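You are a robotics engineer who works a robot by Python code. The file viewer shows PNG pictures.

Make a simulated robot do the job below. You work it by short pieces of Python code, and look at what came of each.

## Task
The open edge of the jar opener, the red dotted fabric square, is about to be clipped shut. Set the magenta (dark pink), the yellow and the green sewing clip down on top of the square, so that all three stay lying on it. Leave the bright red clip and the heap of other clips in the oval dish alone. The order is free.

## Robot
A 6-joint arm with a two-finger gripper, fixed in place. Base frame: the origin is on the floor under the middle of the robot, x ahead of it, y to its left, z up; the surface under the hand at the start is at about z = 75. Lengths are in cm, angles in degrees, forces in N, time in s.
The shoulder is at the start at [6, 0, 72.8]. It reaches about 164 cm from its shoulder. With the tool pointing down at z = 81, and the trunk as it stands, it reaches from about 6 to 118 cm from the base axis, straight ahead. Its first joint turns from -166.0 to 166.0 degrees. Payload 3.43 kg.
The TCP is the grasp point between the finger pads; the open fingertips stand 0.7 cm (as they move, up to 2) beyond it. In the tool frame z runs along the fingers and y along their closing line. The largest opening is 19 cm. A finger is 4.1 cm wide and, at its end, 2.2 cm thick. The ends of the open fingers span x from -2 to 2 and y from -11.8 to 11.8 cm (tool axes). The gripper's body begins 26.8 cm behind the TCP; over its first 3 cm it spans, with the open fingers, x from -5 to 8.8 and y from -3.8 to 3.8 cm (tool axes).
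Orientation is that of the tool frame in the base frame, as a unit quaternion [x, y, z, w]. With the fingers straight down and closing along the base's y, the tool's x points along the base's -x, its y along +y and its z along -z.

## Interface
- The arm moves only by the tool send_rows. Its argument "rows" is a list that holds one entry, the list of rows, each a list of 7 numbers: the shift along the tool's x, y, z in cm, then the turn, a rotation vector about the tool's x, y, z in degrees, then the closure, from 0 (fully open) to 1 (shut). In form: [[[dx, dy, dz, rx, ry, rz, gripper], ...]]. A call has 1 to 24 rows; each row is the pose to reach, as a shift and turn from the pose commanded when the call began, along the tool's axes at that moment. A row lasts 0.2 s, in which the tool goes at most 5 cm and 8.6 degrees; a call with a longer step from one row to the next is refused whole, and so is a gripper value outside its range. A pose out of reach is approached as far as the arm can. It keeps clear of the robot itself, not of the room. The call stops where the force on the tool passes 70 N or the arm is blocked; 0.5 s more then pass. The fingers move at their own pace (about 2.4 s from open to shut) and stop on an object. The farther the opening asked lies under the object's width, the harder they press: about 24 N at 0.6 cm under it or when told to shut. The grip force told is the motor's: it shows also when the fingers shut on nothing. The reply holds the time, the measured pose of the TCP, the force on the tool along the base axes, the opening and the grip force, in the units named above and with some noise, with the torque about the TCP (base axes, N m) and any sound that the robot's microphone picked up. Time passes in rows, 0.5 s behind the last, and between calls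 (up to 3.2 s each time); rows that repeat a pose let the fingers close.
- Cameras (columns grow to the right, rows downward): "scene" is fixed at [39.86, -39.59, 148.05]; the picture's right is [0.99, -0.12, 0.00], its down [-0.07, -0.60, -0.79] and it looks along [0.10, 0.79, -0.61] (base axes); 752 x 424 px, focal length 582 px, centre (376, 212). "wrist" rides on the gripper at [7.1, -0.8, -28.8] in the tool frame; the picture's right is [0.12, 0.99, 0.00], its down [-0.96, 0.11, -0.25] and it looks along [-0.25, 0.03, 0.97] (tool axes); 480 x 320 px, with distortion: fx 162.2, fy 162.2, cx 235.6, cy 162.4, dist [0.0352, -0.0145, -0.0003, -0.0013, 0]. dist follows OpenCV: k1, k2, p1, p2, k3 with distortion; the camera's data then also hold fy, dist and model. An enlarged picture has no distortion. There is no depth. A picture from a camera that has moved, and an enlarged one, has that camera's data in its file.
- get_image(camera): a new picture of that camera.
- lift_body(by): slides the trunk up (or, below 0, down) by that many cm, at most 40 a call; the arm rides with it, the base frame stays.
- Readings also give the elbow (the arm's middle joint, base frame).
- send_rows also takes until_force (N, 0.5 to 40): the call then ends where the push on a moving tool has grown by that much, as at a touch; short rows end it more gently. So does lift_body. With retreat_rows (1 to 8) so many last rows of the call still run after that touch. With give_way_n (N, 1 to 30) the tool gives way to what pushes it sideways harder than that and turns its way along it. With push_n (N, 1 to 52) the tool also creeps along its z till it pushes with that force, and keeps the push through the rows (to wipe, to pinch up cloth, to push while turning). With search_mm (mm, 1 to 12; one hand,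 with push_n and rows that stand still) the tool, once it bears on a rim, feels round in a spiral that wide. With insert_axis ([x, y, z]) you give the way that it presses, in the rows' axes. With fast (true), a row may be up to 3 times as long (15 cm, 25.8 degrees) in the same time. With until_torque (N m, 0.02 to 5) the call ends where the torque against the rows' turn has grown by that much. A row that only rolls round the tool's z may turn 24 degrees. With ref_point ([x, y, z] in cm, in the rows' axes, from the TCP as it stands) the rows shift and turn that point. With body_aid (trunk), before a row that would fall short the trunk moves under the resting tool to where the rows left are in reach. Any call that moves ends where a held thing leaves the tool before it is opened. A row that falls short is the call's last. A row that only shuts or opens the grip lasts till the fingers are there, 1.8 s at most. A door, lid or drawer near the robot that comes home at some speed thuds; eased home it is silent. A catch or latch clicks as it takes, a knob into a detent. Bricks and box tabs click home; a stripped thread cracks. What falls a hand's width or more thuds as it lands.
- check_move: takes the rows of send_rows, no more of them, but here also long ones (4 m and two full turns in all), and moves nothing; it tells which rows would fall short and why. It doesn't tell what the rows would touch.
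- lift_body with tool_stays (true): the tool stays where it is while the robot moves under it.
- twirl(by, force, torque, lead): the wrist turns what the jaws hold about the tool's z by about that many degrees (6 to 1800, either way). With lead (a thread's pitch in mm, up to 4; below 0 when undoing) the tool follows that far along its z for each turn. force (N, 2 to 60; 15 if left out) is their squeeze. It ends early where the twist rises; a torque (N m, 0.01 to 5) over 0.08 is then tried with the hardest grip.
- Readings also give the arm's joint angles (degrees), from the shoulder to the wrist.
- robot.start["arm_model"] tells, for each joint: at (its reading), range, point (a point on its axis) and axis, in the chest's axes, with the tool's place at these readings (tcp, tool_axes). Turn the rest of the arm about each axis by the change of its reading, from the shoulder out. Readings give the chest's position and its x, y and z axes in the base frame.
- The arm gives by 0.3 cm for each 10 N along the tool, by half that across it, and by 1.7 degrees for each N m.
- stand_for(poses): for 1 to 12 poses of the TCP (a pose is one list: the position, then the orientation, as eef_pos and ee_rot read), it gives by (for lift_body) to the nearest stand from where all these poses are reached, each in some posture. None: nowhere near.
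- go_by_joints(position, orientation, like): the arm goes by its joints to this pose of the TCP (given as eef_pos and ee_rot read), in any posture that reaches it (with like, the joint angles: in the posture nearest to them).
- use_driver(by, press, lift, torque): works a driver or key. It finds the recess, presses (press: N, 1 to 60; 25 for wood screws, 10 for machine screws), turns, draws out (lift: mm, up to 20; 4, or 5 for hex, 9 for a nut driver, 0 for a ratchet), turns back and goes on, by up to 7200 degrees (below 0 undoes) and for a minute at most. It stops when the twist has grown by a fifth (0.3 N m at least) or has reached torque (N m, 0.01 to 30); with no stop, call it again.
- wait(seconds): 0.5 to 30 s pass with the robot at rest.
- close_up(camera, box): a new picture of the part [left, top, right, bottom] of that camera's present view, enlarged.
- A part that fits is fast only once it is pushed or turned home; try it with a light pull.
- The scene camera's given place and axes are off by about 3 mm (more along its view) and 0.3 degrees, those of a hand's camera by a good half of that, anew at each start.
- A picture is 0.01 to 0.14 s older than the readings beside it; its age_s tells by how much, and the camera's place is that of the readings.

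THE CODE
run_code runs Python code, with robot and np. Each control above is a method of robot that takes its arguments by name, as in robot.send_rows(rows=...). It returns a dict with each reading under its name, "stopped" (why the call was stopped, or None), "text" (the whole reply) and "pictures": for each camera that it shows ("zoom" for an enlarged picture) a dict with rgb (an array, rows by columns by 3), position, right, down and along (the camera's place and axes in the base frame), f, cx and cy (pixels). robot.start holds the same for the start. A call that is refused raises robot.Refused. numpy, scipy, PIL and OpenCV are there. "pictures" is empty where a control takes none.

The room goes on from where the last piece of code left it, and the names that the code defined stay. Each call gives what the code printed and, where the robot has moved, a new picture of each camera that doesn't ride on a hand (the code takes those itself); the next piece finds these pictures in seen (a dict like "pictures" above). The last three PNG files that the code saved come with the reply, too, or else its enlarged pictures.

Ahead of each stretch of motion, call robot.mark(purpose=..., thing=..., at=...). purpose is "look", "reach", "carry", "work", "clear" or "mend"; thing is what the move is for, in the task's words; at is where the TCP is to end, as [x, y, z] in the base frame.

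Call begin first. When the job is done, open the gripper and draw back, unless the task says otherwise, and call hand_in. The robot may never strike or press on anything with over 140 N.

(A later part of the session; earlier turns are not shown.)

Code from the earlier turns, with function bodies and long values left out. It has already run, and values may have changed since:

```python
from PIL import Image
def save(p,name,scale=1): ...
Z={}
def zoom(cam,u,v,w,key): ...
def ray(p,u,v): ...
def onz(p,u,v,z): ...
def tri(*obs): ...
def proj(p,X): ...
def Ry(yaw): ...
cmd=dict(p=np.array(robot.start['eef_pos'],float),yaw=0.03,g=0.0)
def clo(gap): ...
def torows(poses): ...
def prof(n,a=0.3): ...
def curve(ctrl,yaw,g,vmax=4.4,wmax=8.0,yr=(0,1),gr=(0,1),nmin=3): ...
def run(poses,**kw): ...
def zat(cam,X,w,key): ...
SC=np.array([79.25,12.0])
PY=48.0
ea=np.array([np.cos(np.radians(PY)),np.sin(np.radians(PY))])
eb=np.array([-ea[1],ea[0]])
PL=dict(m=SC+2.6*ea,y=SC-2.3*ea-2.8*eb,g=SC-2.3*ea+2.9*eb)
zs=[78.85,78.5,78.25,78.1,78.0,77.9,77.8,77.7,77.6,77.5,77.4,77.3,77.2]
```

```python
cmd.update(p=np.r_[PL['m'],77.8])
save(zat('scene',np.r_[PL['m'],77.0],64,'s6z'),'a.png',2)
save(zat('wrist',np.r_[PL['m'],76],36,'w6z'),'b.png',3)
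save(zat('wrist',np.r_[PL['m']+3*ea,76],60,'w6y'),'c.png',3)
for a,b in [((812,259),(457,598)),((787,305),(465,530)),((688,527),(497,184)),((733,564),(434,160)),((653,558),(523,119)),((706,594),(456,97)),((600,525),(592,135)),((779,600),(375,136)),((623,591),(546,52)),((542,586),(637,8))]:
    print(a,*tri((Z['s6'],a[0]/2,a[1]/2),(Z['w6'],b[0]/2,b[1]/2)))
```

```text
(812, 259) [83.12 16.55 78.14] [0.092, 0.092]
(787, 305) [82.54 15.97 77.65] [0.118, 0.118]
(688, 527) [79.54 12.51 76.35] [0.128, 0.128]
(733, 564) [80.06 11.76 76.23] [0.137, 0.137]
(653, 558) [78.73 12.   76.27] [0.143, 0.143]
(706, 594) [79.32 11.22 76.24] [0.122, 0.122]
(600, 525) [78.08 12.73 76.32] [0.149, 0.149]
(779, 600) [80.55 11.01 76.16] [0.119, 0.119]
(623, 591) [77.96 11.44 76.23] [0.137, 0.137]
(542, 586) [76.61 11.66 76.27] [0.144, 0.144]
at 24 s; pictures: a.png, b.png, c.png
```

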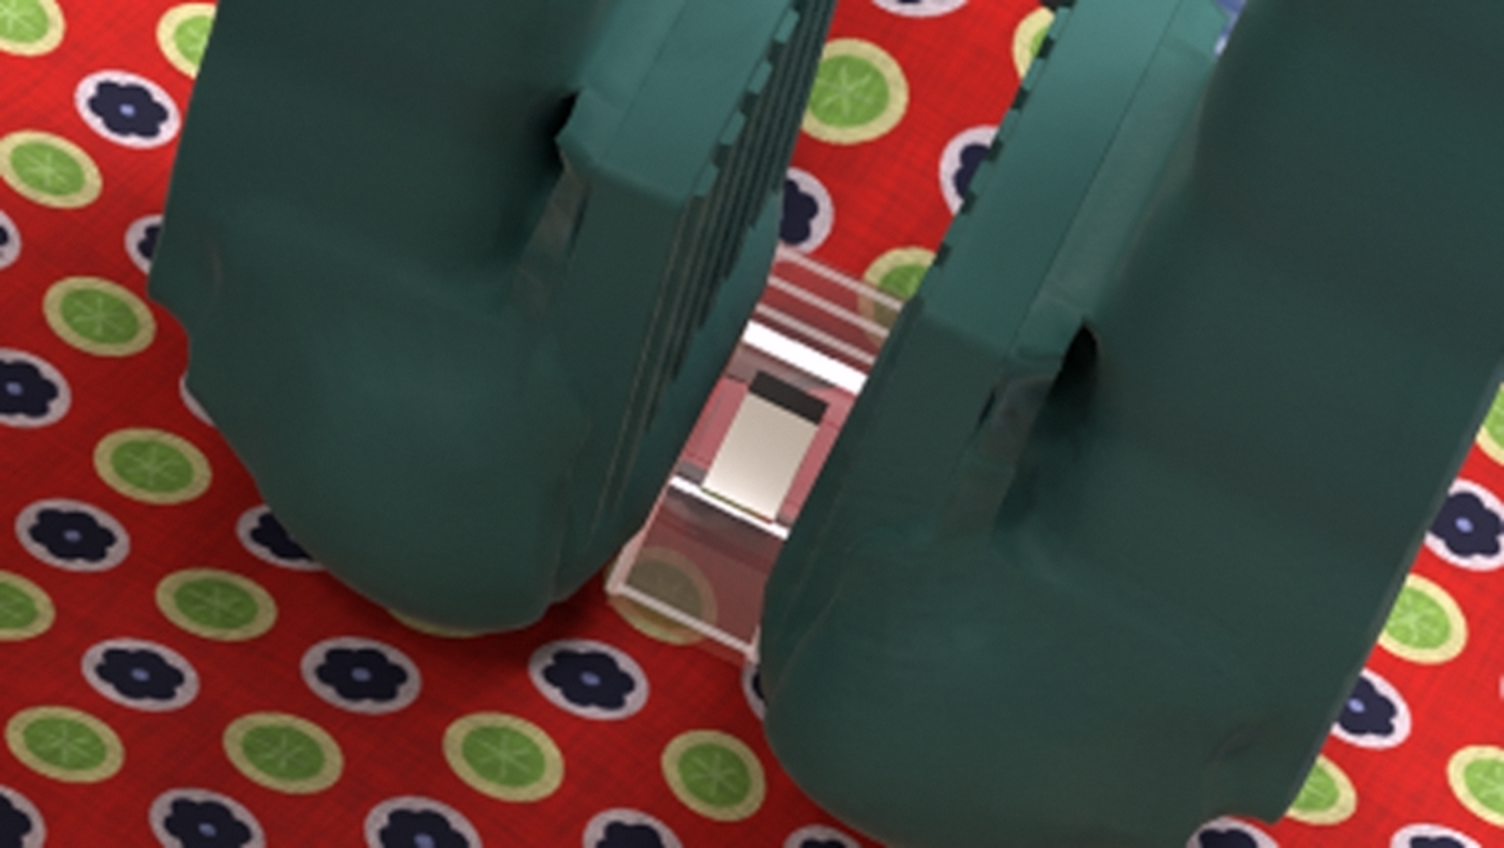

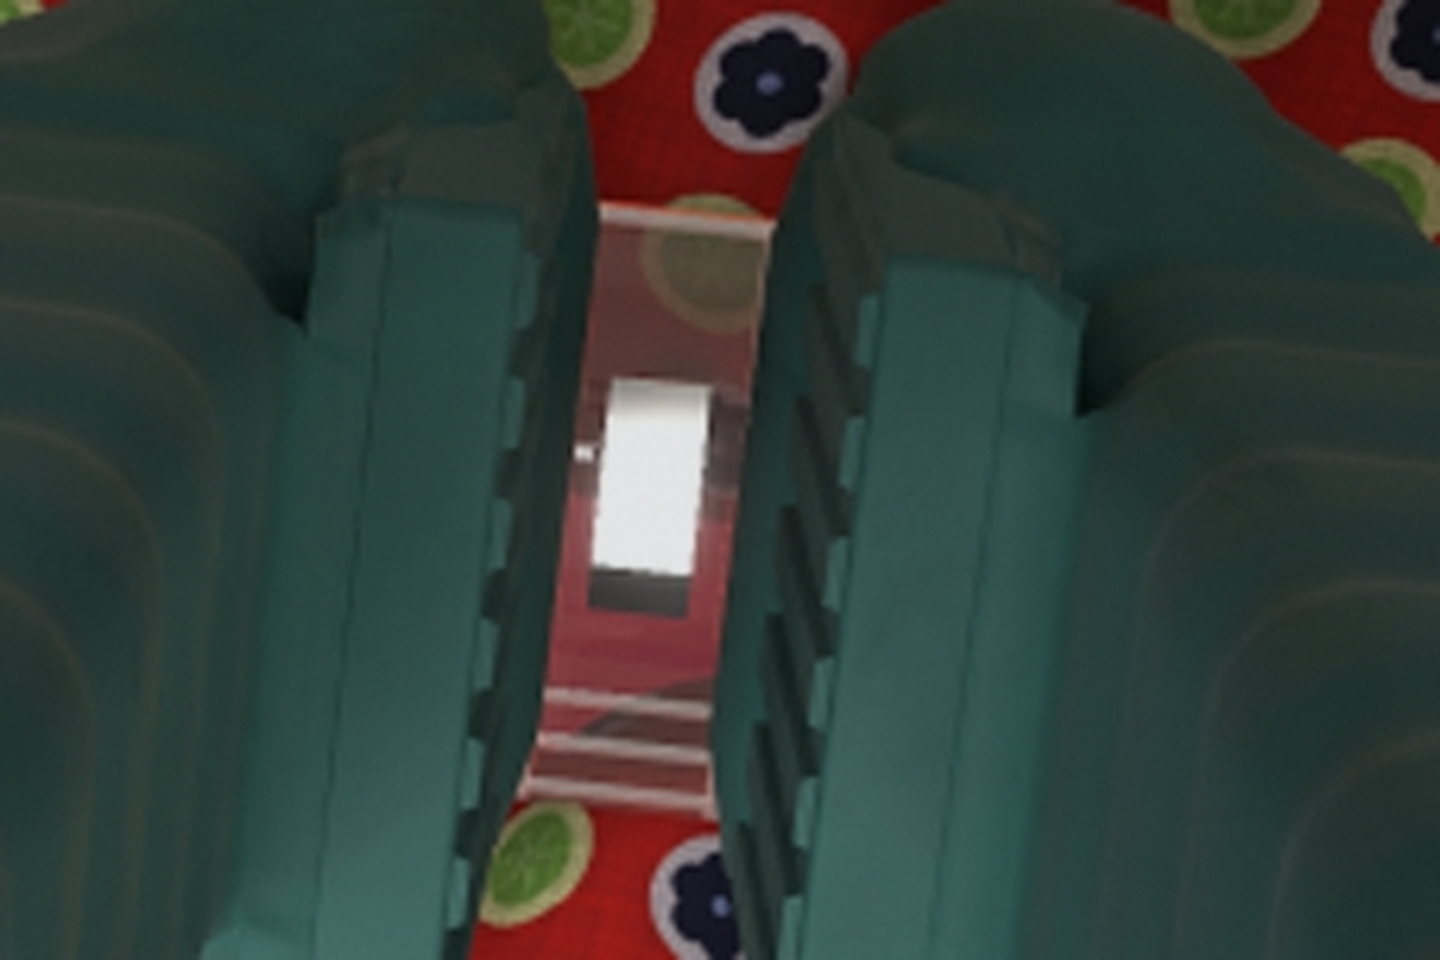

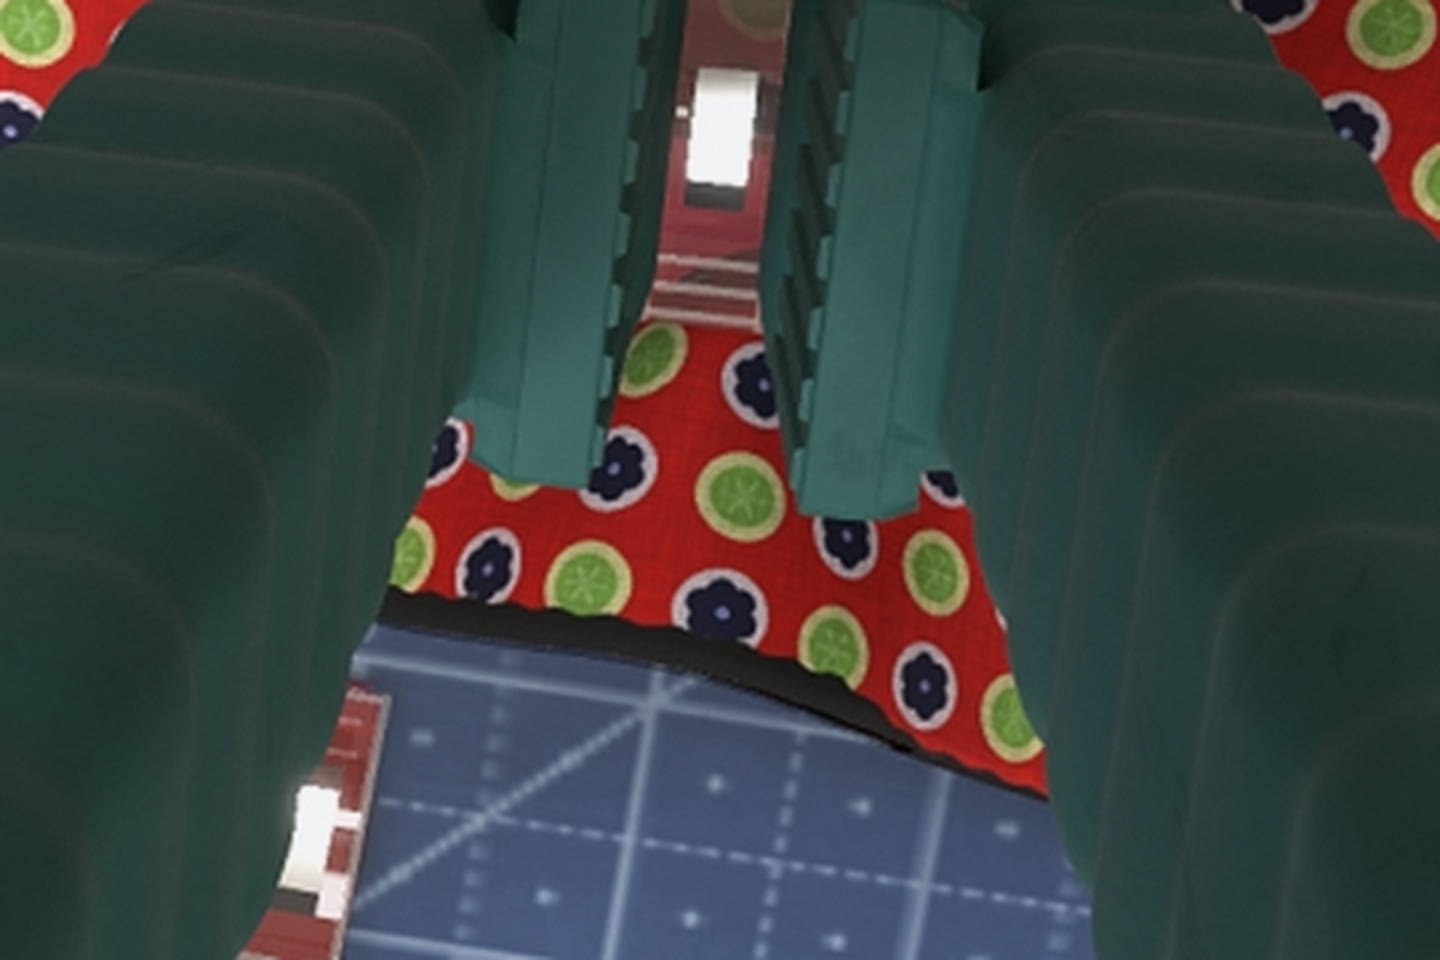

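```python
robot.mark(purpose='mend',thing='magenta sewing clip',at=[*map(float,PL['m']),79.5])
r=run([(np.r_[PL['m'],z],PY,cmd['g']) for z in (78.1,78.6,79.2,79.5)])
save(zat('scene',np.r_[PL['m'],77.2],170,'s7'),'a.png',2)
save(zat('wrist',np.r_[PL['m'],77.5],70,'w7'),'b.png',2)
```

```text
time_s: 24.7
eef_pos: [80.98, 13.83, 79.47]
ee_rot: [-0.405, 0.914, 0.001, 0.001]
force: [0.0, 0.1, 0.4]
wrist_torque: [0.02, -0.01, 0.03]
finger_gap: 0.92
gripper_force: 23.8
joint angles: [-10.4, 19.2, 0.0, 95.5, 0.0, 65.4, -37.5]
elbow: [33.19, 4.93, 137.85]
joints allow a turn about the tool's z of: [210.0, -130.0]
trunk travel left (down, up): [-10.3, 13.7]
chest position: [-0.06, 0.01, 72.67]
chest axes: [[1.0, 0.0, -0.0001], [0.0, 1.0, -0.0001], [0.0001, 0.0001, 1.0]]
at 25 s; pictures: scene, a.png, b.png
```

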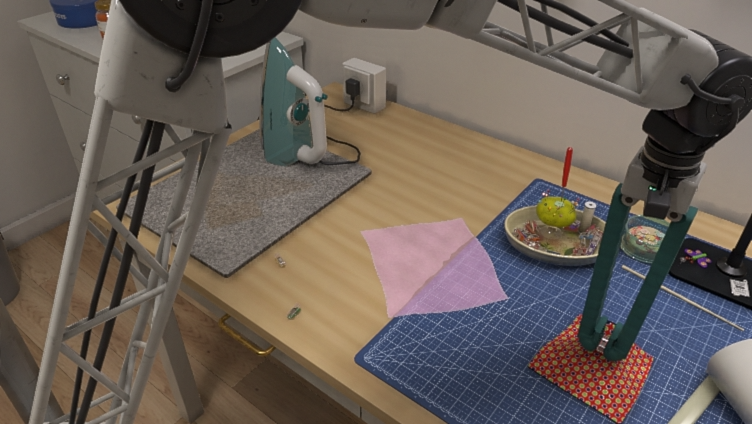

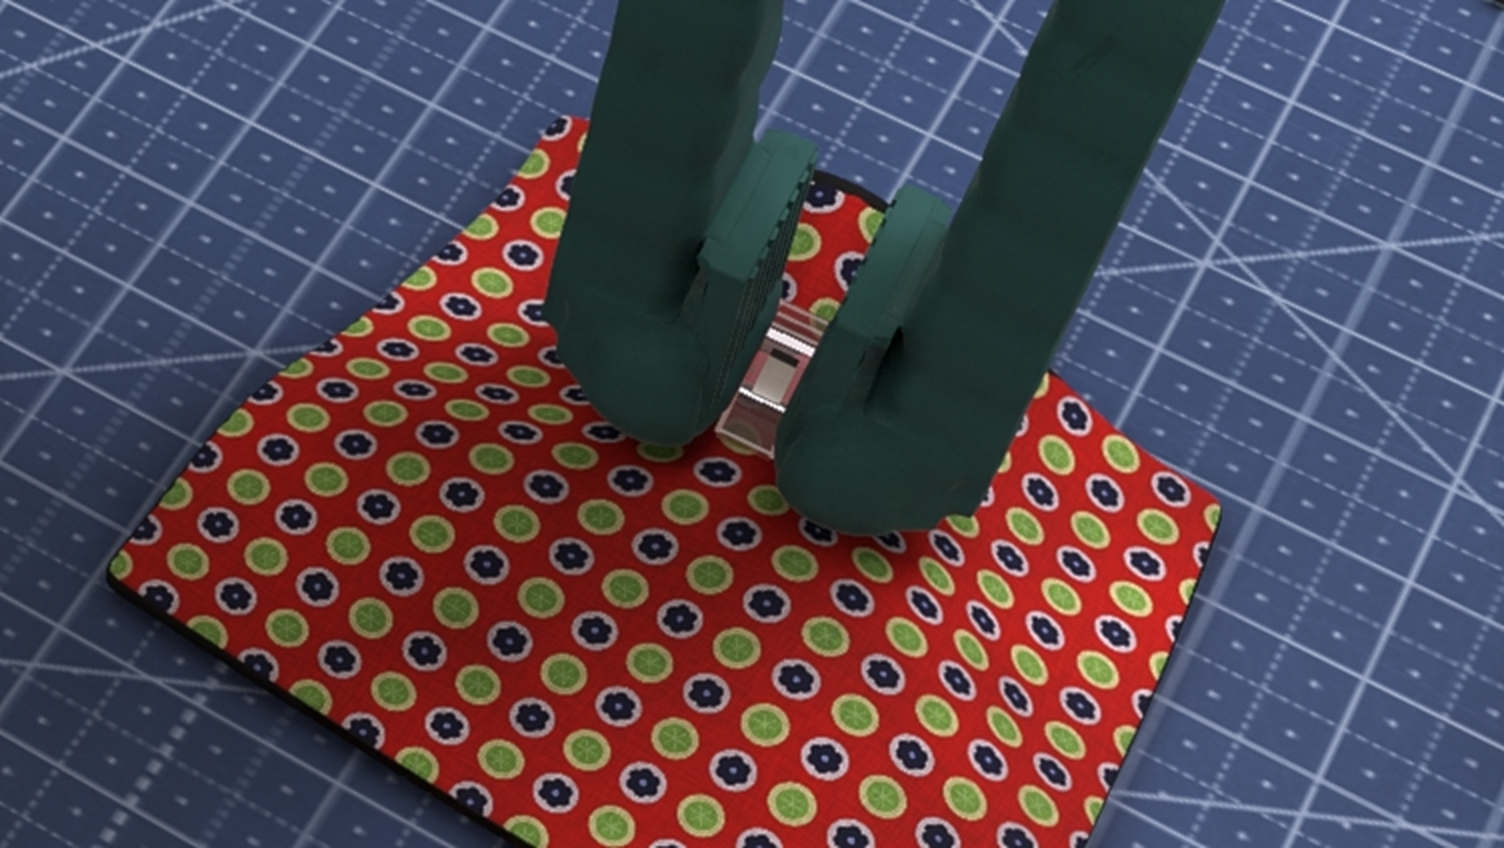

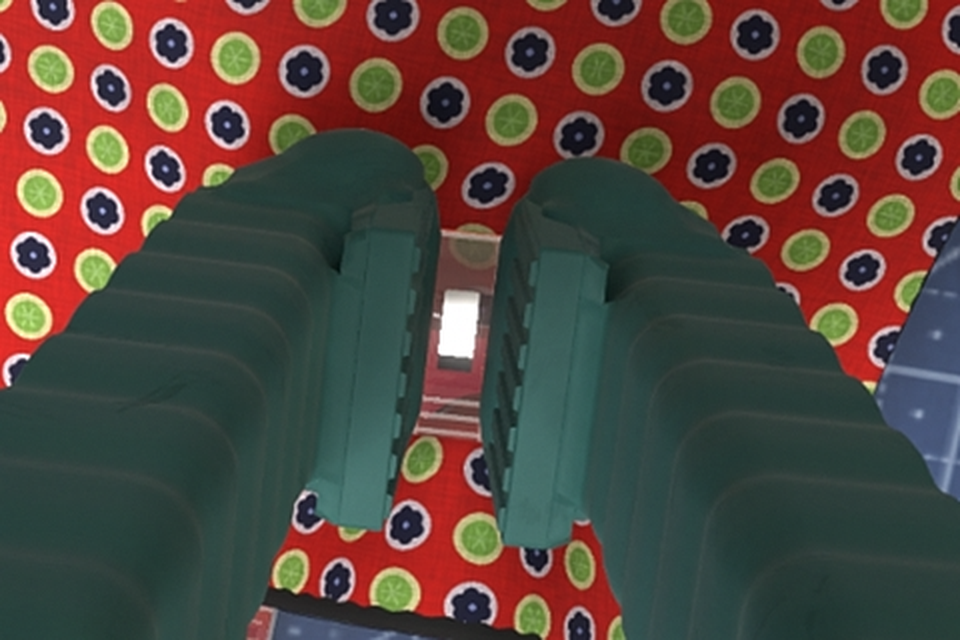

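```python
robot.mark(purpose='mend',thing='magenta sewing clip',at=[*map(float,PL['m']),77.65])
g0=cmd['g']
poses=[(np.r_[PL['m'],z],PY,g0) for z in (79.2,78.7,78.25,77.95,77.8,77.7)]
poses+=[(np.r_[PL['m'],77.62],PY,clo(g)) for g in (1.4,1.8,2.2,2.6,3.0,3.4,3.4)]
r=run(poses)
save(zat('scene',np.r_[PL['m'],77.2],170,'s8'),'a.png',2)
save(zat('wrist',np.r_[PL['m'],76],70,'w8'),'b.png',2)
```

```text
time_s: 28.2
eef_pos: [81.06, 13.77, 77.69]
ee_rot: [-0.406, 0.914, 0.0, -0.003]
force: [0.1, -0.6, 0.3]
mean force: [-0.31, 0.01, -0.17]
wrist_torque: [0.01, 0.01, -0.03]
finger_gap: 3.36
gripper_force: 0.2
joint angles: [-10.4, 19.8, 0.0, 96.6, 0.0, 63.8, -37.5]
elbow: [33.79, 4.97, 137.8]
joints allow a turn about the tool's z of: [210.0, -130.0]
trunk travel left (down, up): [-10.3, 13.7]
chest position: [-0.06, 0.01, 72.67]
chest axes: [[1.0, 0.0, -0.0001], [0.0, 1.0, -0.0001], [0.0001, 0.0001, 1.0]]
at 28 s; pictures: scene, a.png, b.png
```

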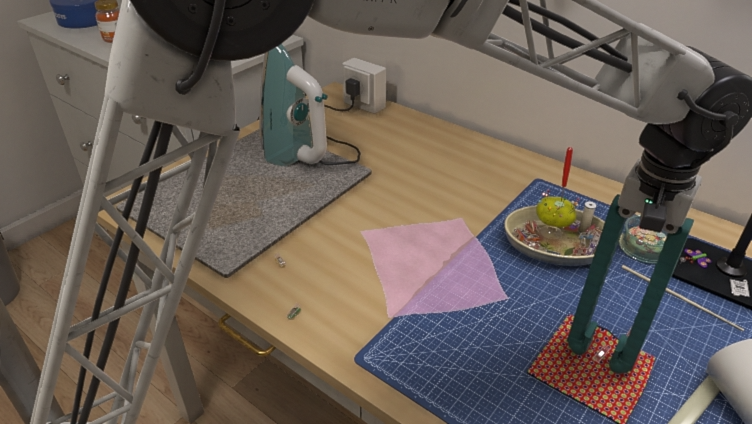

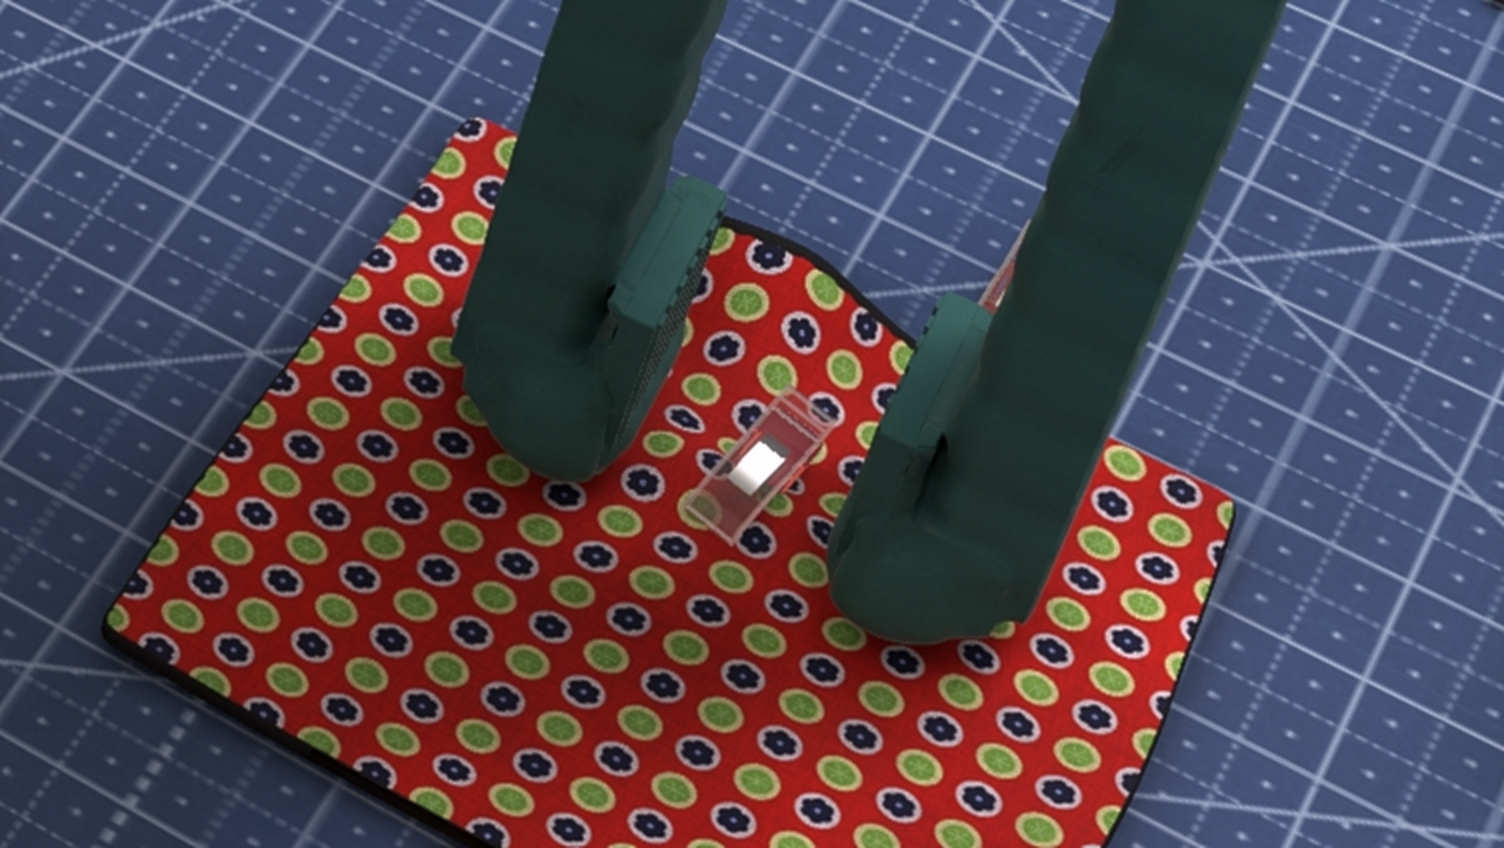

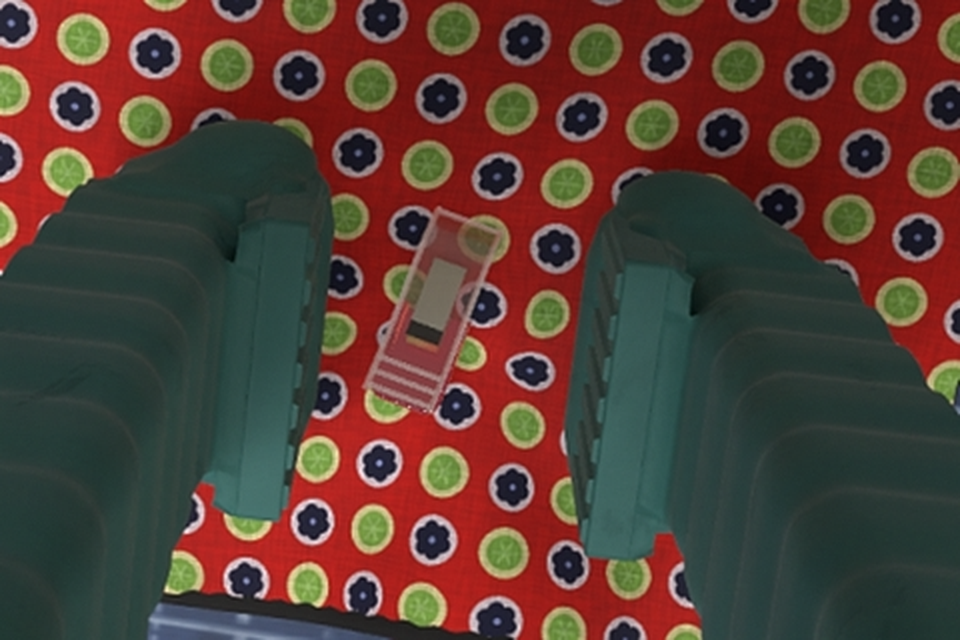

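```python
save(zat('scene',np.r_[PL['m'],76.6],50,'s8z'),'a.png',2)
save(zat('wrist',np.r_[PL['m']+[0.2,-0.3],76.2],30,'w8z'),'b.png',3)
prs=[((768,256),(421,606)),((768,256),(497,620)),((768,256),(433,540)),((746,301),(443,471)),((723,348),(456,406)),((776,374),(379,463)),((801,331),(372,529)),((700,388),(521,424)),((723,348),(512,487)),((746,301),(503,551)),((801,331),(433,540)),((776,374),(443,471)),((682,418),(529,371)),((662,442),(546,313)),((642,482),(555,247)),((619,520),(566,183)),((675,547),(496,176)),((731,576),(426,164)),((756,540),(411,227)),((749,413),(456,406)),((843,369),(372,529)),((824,408),(379,463)),((652,581),(511,108)),((628,618),(524,40)),((786,605),(357,152)),
((686,510),(501,232)),((733,544),(438,207)),((789,387),(430,412)),((841,418),(363,385))]
for a,b in prs:
    x,e=tri((Z['s8'],a[0]/2,a[1]/2),(Z['w8'],b[0]/2,b[1]/2));d=x[:2]-PL['m']
    print(a,b,'a,b,z',np.array([d@ea,d@eb,x[2]]),e[0])
```

```text
(768, 256) (421, 606) a,b,z [ 3.71  0.31 77.49] 0.677
(768, 256) (497, 620) a,b,z [ 3.98  0.87 77.15] 0.145
(768, 256) (433, 540) a,b,z [ 2.28  0.25 78.9 ] 0.607
(746, 301) (443, 471) a,b,z [ 1.46  0.28 78.47] 0.601
(723, 348) (456, 406) a,b,z [ 0.72  0.34 77.92] 0.575
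(776, 374) (379, 463) a,b,z [ 1.99 -0.55 76.63] 0.622
(801, 331) (372, 529) a,b,z [ 2.84 -0.58 77.  ] 0.579
(700, 388) (521, 424) a,b,z [ 1.45  0.95 75.96] 0.172
(723, 348) (512, 487) a,b,z [ 2.31  0.9  76.25] 0.156
(746, 301) (503, 551) a,b,z [ 3.09  0.87 76.78] 0.163
(801, 331) (433, 540) a,b,z [ 3.06 -0.14 76.69] 0.151
(776, 374) (443, 471) a,b,z [ 2.13 -0.08 76.39] 0.172
(682, 418) (529, 371) a,b,z [ 0.69  0.98 75.87] 0.184
(662, 442) (546, 313) a,b,z [-0.22  1.09 76.06] 0.17
(642, 482) (555, 247) a,b,z [-1.13  1.1  75.9 ] 0.165
(619, 520) (566, 183) a,b,z [-2.02  1.16 75.73] 0.173
(675, 547) (496, 176) a,b,z [-2.01  0.17 75.72] 0.17
(731, 576) (426, 164) a,b,z [-2.07 -0.82 75.74] 0.168
(756, 540) (411, 227) a,b,z [-1.19 -0.93 75.88] 0.166
(749, 413) (456, 406) a,b,z [ 1.24  0.02 76.13] 0.196
(843, 369) (372, 529) a,b,z [ 3.18 -0.99 76.15] 0.163
(824, 408) (379, 463) a,b,z [ 2.22 -0.99 76.03] 0.171
(652, 581) (511, 108) a,b,z [-2.98  0.26 75.76] 0.166
(628, 618) (524, 40) a,b,z [-3.92  0.33 75.7 ] 0.173
(786, 605) (357, 152) a,b,z [-2.13 -1.78 75.75] 0.17
(686, 510) (501, 232) a,b,z [-1.25  0.3  75.87] 0.139
(733, 544) (438, 207) a,b,z [-1.51 -0.61 75.88] 0.143
(789, 387) (430, 412) a,b,z [ 1.03 -0.41 77.37] 0.147
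(841, 418) (363, 385) a,b,z [ 0.71 -1.36 77.54] 0.135
at 28 s; pictures: a.png, b.png
```

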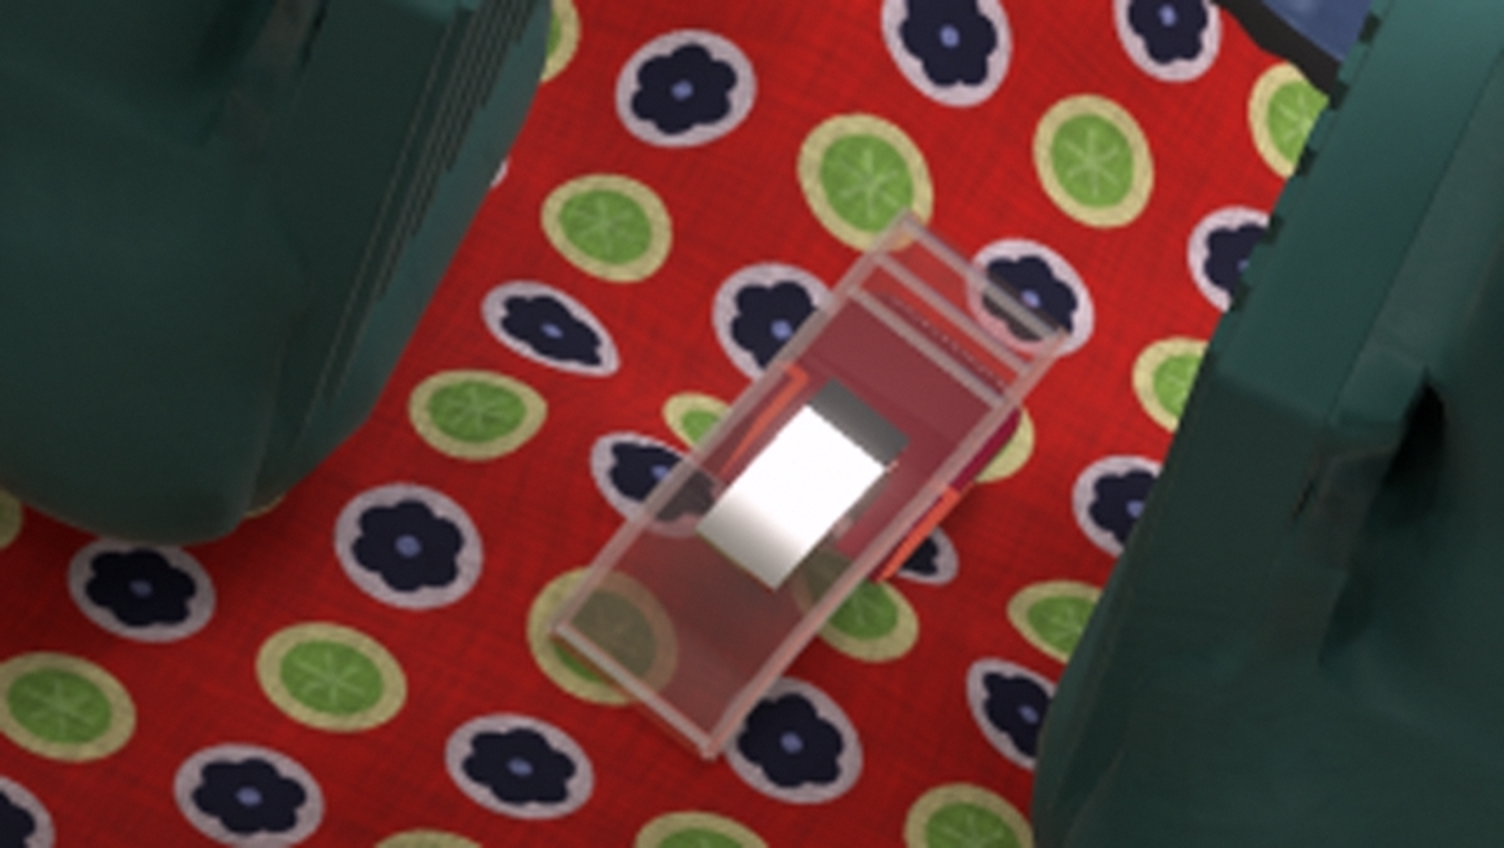

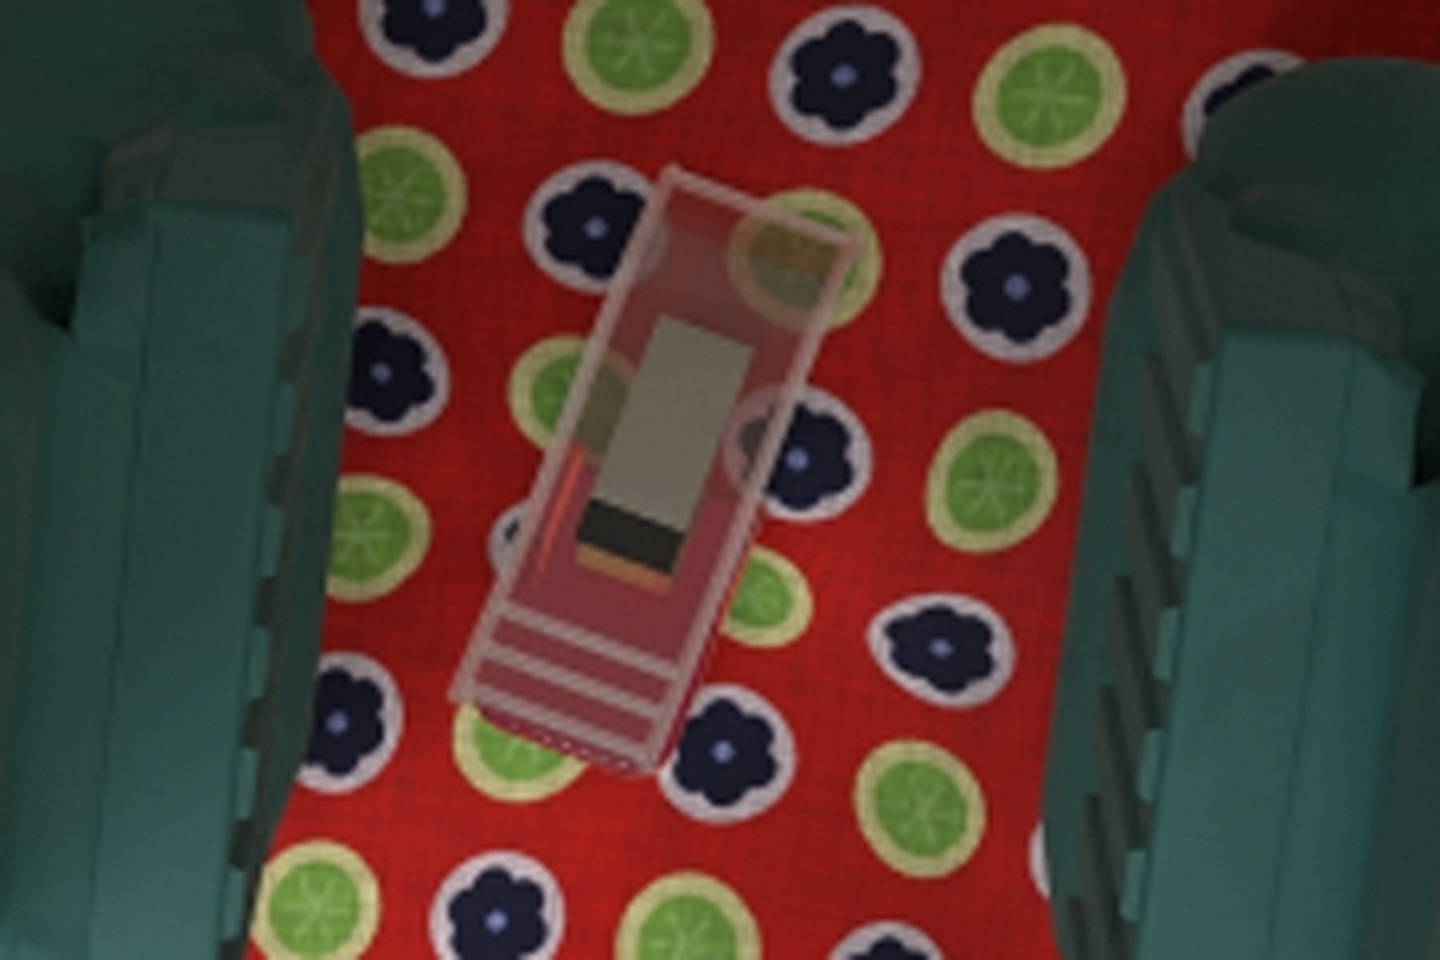

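```python
robot.mark(purpose='mend',thing='red dotted fabric square',at=[*map(float,PL['m']),77.55])
rows=[[0,0,0,0,0,0,clo(g)] for g in (3.4,3.4,3.4,3.8,4.2,4.6,5.0,5.0)]
r=robot.send_rows(rows=[rows],push_n=6.0);print(r['text'])
cmd['g']=clo(5.0)
save(zat('scene',np.r_[PL['m'],77.2],170,'s9'),'a.png',2)
save(zat('wrist',np.r_[PL['m'],76],70,'w9'),'b.png',2)
save(zat('scene',np.r_[PL['m'],76.6],50,'s9z'),'c.png',1)
```

```text
time_s: 31.0
eef_pos: [81.12, 13.8, 77.5]
ee_rot: [-0.406, 0.914, 0.0, -0.001]
force: [-1.0, -0.7, 5.6]
mean force: [-0.36, -0.18, 5.38]
wrist_torque: [0.0, 0.02, 0.02]
finger_gap: 4.92
gripper_force: 0.0
joint angles: [-10.5, 19.8, 0.0, 96.9, -0.1, 63.4, -37.4]
elbow: [33.68, 5.33, 137.77]
joints allow a turn about the tool's z of: [210.0, -130.0]
trunk travel left (down, up): [-10.3, 13.7]
chest position: [-0.07, 0.01, 72.67]
chest axes: [[1.0, 0.0, 0.0001], [0.0, 1.0, -0.0001], [-0.0001, 0.0001, 1.0]]
at 31 s; pictures: scene, a.png, b.png, c.png
```

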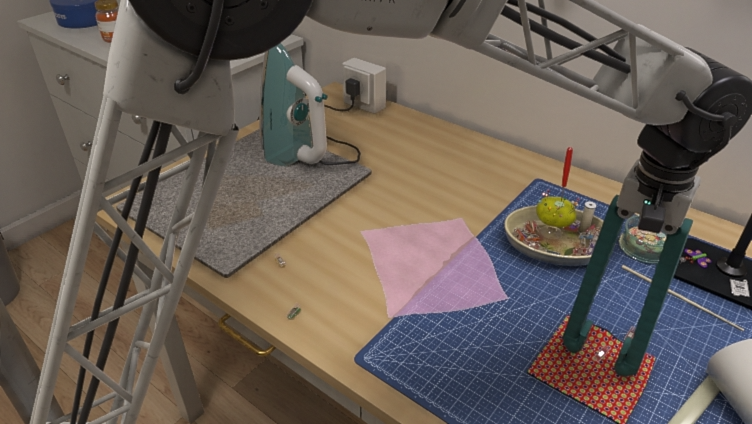

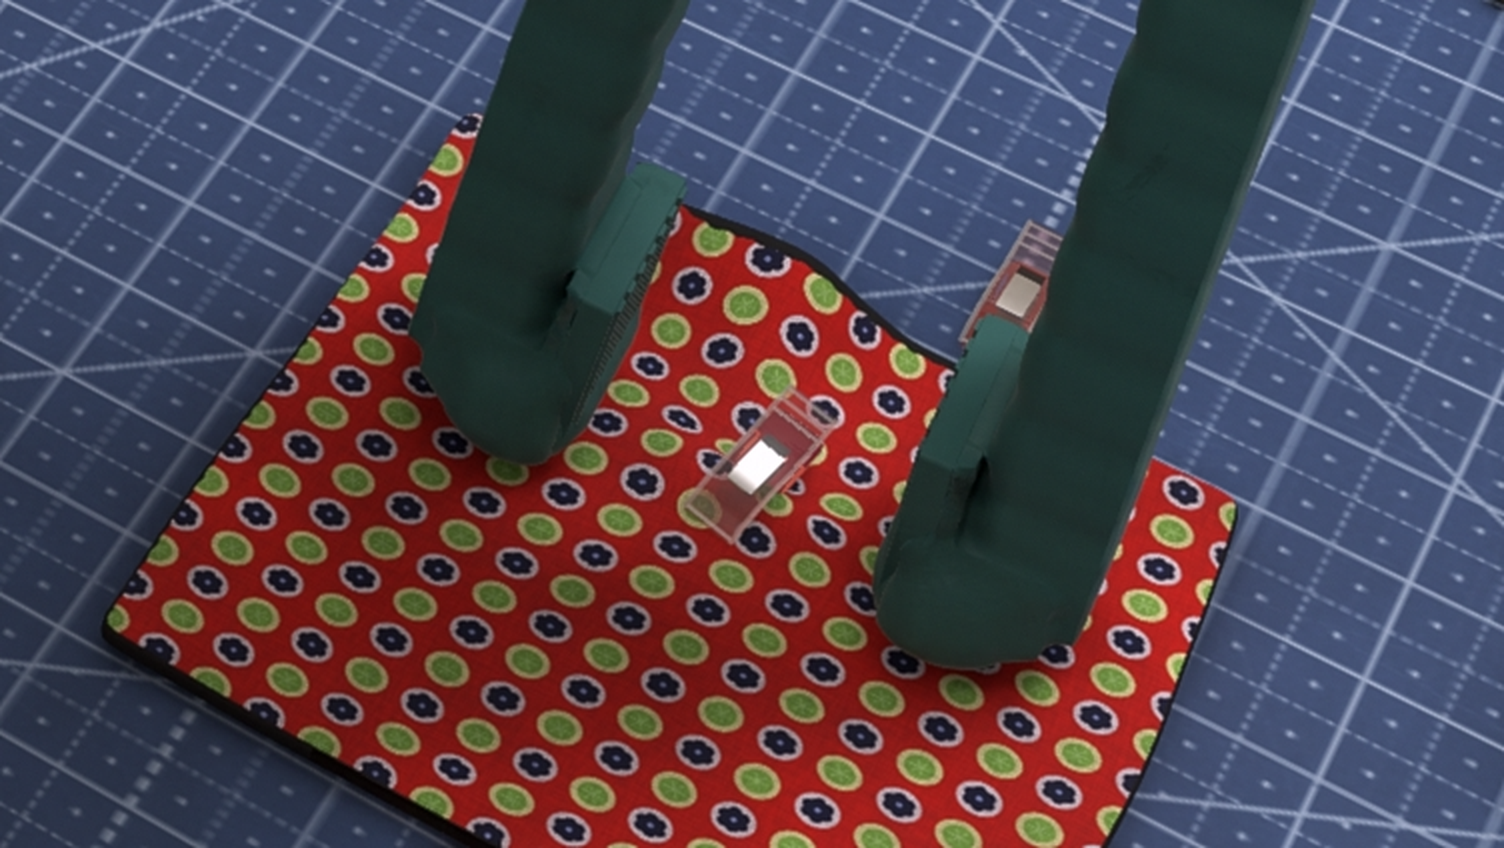

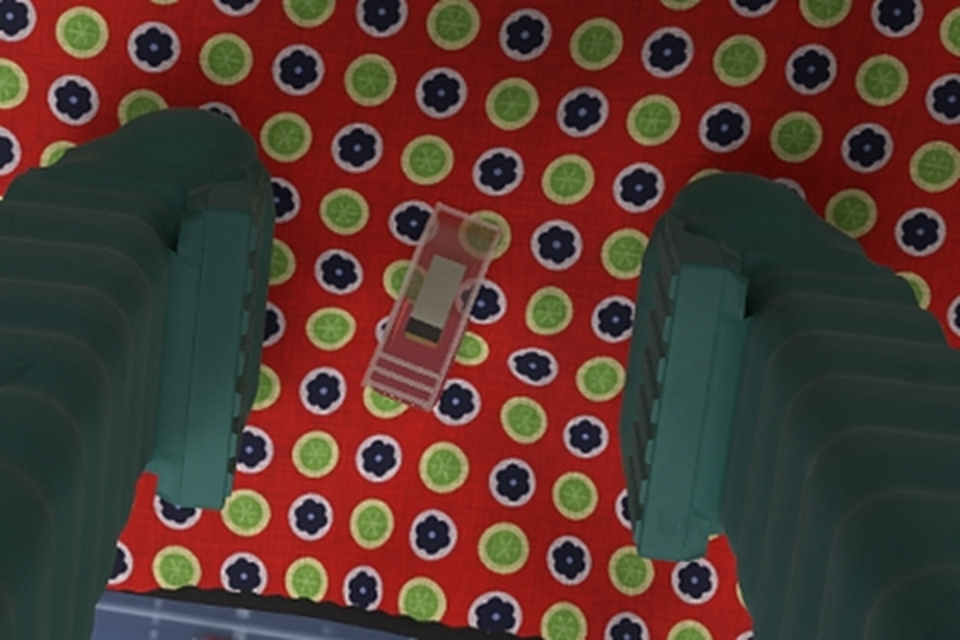

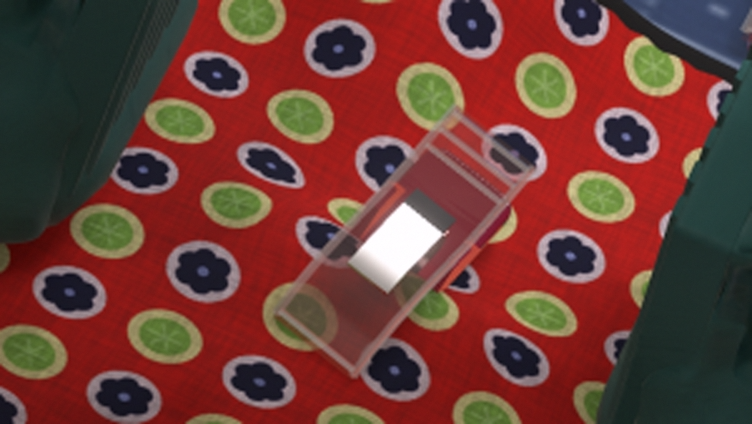

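```python
import cv2
from scipy import ndimage as ndi
def projN(p,X):
    d=X-np.array(p['position']);z=d@p['along'];return p['cx']+p['f']*(d@p['right'])/z,p['cy']+p['f']*(d@p['down'])/z
def ortho(p,c,z,half=5,res=0.025,off=(0,0)):
    t=np.arange(-half,half,res);B,A=np.meshgrid(-t,-t)
    X=np.dstack([c[0]+(A+off[0])*ea[0]+(B+off[1])*eb[0],c[1]+(A+off[0])*ea[1]+(B+off[1])*eb[1],np.zeros_like(A)+z])
    u,v=projN(p,X);return cv2.remap(np.asarray(p['rgb']).astype(np.float32),u.astype(np.float32),v.astype(np.float32),cv2.INTER_LINEAR)
def feat(I):
    s=I.sum(2,keepdims=True)+30;c=I[...,:2]/s
    g=np.log(s[...,0]);g=g-ndi.gaussian_filter(g,20)
    F=np.dstack([c*3,g]);return F-ndi.gaussian_filter(F,(20,20,0))
def hmap(s,w,c,half=5,offb=None,zr=(75.2,77.8)):
    zs=np.arange(*zr,0.03)
    if offb is None:
        best=[]
        for ob in np.arange(-0.5,0.51,0.05):
            Cs=[ndi.gaussian_filter(((feat(ortho(s,c,z,half,0.05,(0,ob/2)))-feat(ortho(w,c,z,half,0.05,(0,-ob/2))))**2).sum(2),4) for z in np.arange(75.5,76.3,0.1)]
            best.append((np.percentile(np.min(Cs,0),30),ob))
        offb=min(best)[1];print('offb',offb)
    Cs=np.array([ndi.gaussian_filter(np.minimum(((feat(ortho(s,c,z,half,0.025,(0,offb/2)))-feat(ortho(w,c,z,half,0.025,(0,-offb/2))))**2).sum(2),0.6),9) for z in zs])
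    H=zs[Cs.argmin(0)];return H,ortho(w,c,H,half,0.025,(0,-offb/2))
s=zat('scene',np.r_[PL['m'],76],125,'s9b');w=zat('wrist',np.r_[PL['m'],76],80,'w9b')
H,O=hmap(s,w,PL['m'])
col=cv2.applyColorMap(np.clip((H-75.5)/1.3*255,0,255).astype(np.uint8),cv2.COLORMAP_TURBO)[...,::-1]
Image.fromarray(np.hstack([O.astype(np.uint8),col])).resize((1600,800)).save('a.png')
print('b:',np.arange(2.5,-2.6,-0.5))
for a in np.arange(4,-3.1,-0.5):
    print(a,np.array([H[int((5-a)/0.025),int((5-b)/0.025)]-75.72 for b in np.arange(2.5,-2.6,-0.5)]))
```

```text
offb 0.34999999999999987
b: [ 2.5  2.   1.5  1.   0.5  0.  -0.5 -1.  -1.5 -2.  -2.5]
4.0 [0.98 1.13 1.46 1.52 1.61 1.43 1.13 0.77 0.41 0.23 0.26]
3.5 [0.77 1.07 1.07 1.34 1.31 1.1  1.04 0.56 0.2  0.2  0.08]
3.0 [0.77 0.65 0.65 0.89 0.89 1.04 0.62 0.53 0.17 0.11 0.11]
2.5 [0.47 0.35 0.53 0.74 0.83 0.74 0.71 0.32 0.14 0.11 0.11]
2.0 [2.06 0.2  0.23 0.47 0.53 0.71 0.74 2.06 0.14 0.11 0.11]
1.5 [ 1.55  0.17  0.17  0.32  0.44  0.41 -0.13  0.26  0.14  0.14  0.11]
1.0 [0.17 0.17 0.2  0.26 0.29 0.29 0.83 0.47 0.14 0.11 0.11]
0.5 [0.2  0.23 0.26 0.29 0.29 0.23 1.19 1.16 0.11 0.14 0.11]
0.0 [0.23 0.23 0.32 0.35 0.5  1.1  1.31 1.16 0.29 0.26 0.17]
-0.5 [0.23 0.23 0.35 0.41 0.59 0.62 0.59 0.44 0.35 0.29 0.2 ]
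-1.0 [1.49 0.23 0.29 0.35 0.38 0.41 0.35 0.32 0.23 0.23 0.17]
-1.5 [2.06 0.14 0.2  0.2  0.17 0.14 0.23 0.14 0.11 0.11 0.14]
-2.0 [2.06 0.14 0.14 0.14 0.11 0.11 0.08 0.08 0.08 0.08 0.11]
-2.5 [0.11 0.11 0.11 0.11 0.11 0.11 0.08 0.08 0.08 0.08 0.08]
-3.0 [0.11 0.11 0.08 0.08 0.11 0.11 0.11 0.11 0.08 0.08 0.08]
at 31 s; pictures: a.png
```

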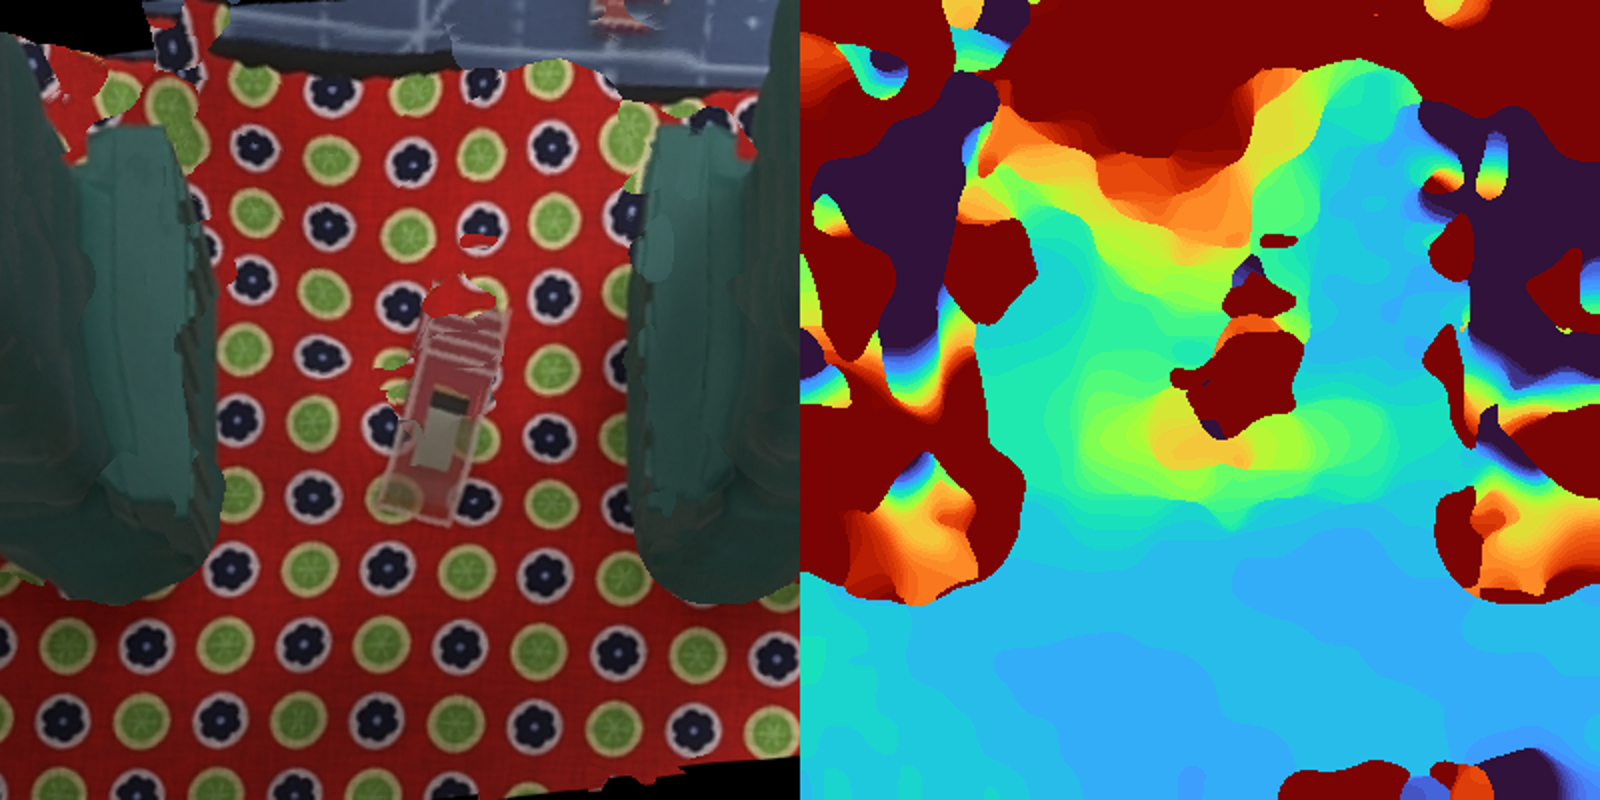

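```python
cmd.update(p=np.r_[PL['m'],77.25],yaw=PY,g=clo(5.0))
c=PL['m']-0.4*ea-0.15*eb
robot.mark(purpose='mend',thing='red dotted fabric square',at=[*map(float,c),77.45])
poses=[(np.r_[PL['m'],77.7],PY,clo(5.0)),(np.r_[PL['m'],78.1],PY,clo(5.0))]
for s,g in [(0.3,3.8),(0.7,2.6),(1,1.7),(1,1.7)]:
    poses.append((np.r_[PL['m']+(c-PL['m'])*s,78.2],PY-9*s,clo(g)))
r=run(poses)
save(zat('scene',np.r_[PL['m'],76.6],90,'s10'),'a.png',1.5)
save(zat('wrist',np.r_[PL['m'],76],60,'w10'),'b.png',2)
```

```text
time_s: 33.1
eef_pos: [80.79, 13.44, 78.17]
ee_rot: [-0.333, 0.943, -0.001, 0.001]
force: [-0.3, -0.1, 0.4]
wrist_torque: [-0.01, 0.01, 0.0]
finger_gap: 1.65
gripper_force: 0.0
joint angles: [-10.2, 19.3, 0.0, 96.8, -0.1, 63.9, -28.7]
elbow: [33.37, 4.98, 138.04]
joints allow a turn about the tool's z of: [200.0, -140.0]
trunk travel left (down, up): [-10.3, 13.7]
chest position: [-0.06, 0.01, 72.67]
chest axes: [[1.0, 0.0, -0.0001], [0.0, 1.0, -0.0001], [0.0001, 0.0001, 1.0]]
at 33 s; pictures: scene, a.png, b.png
```

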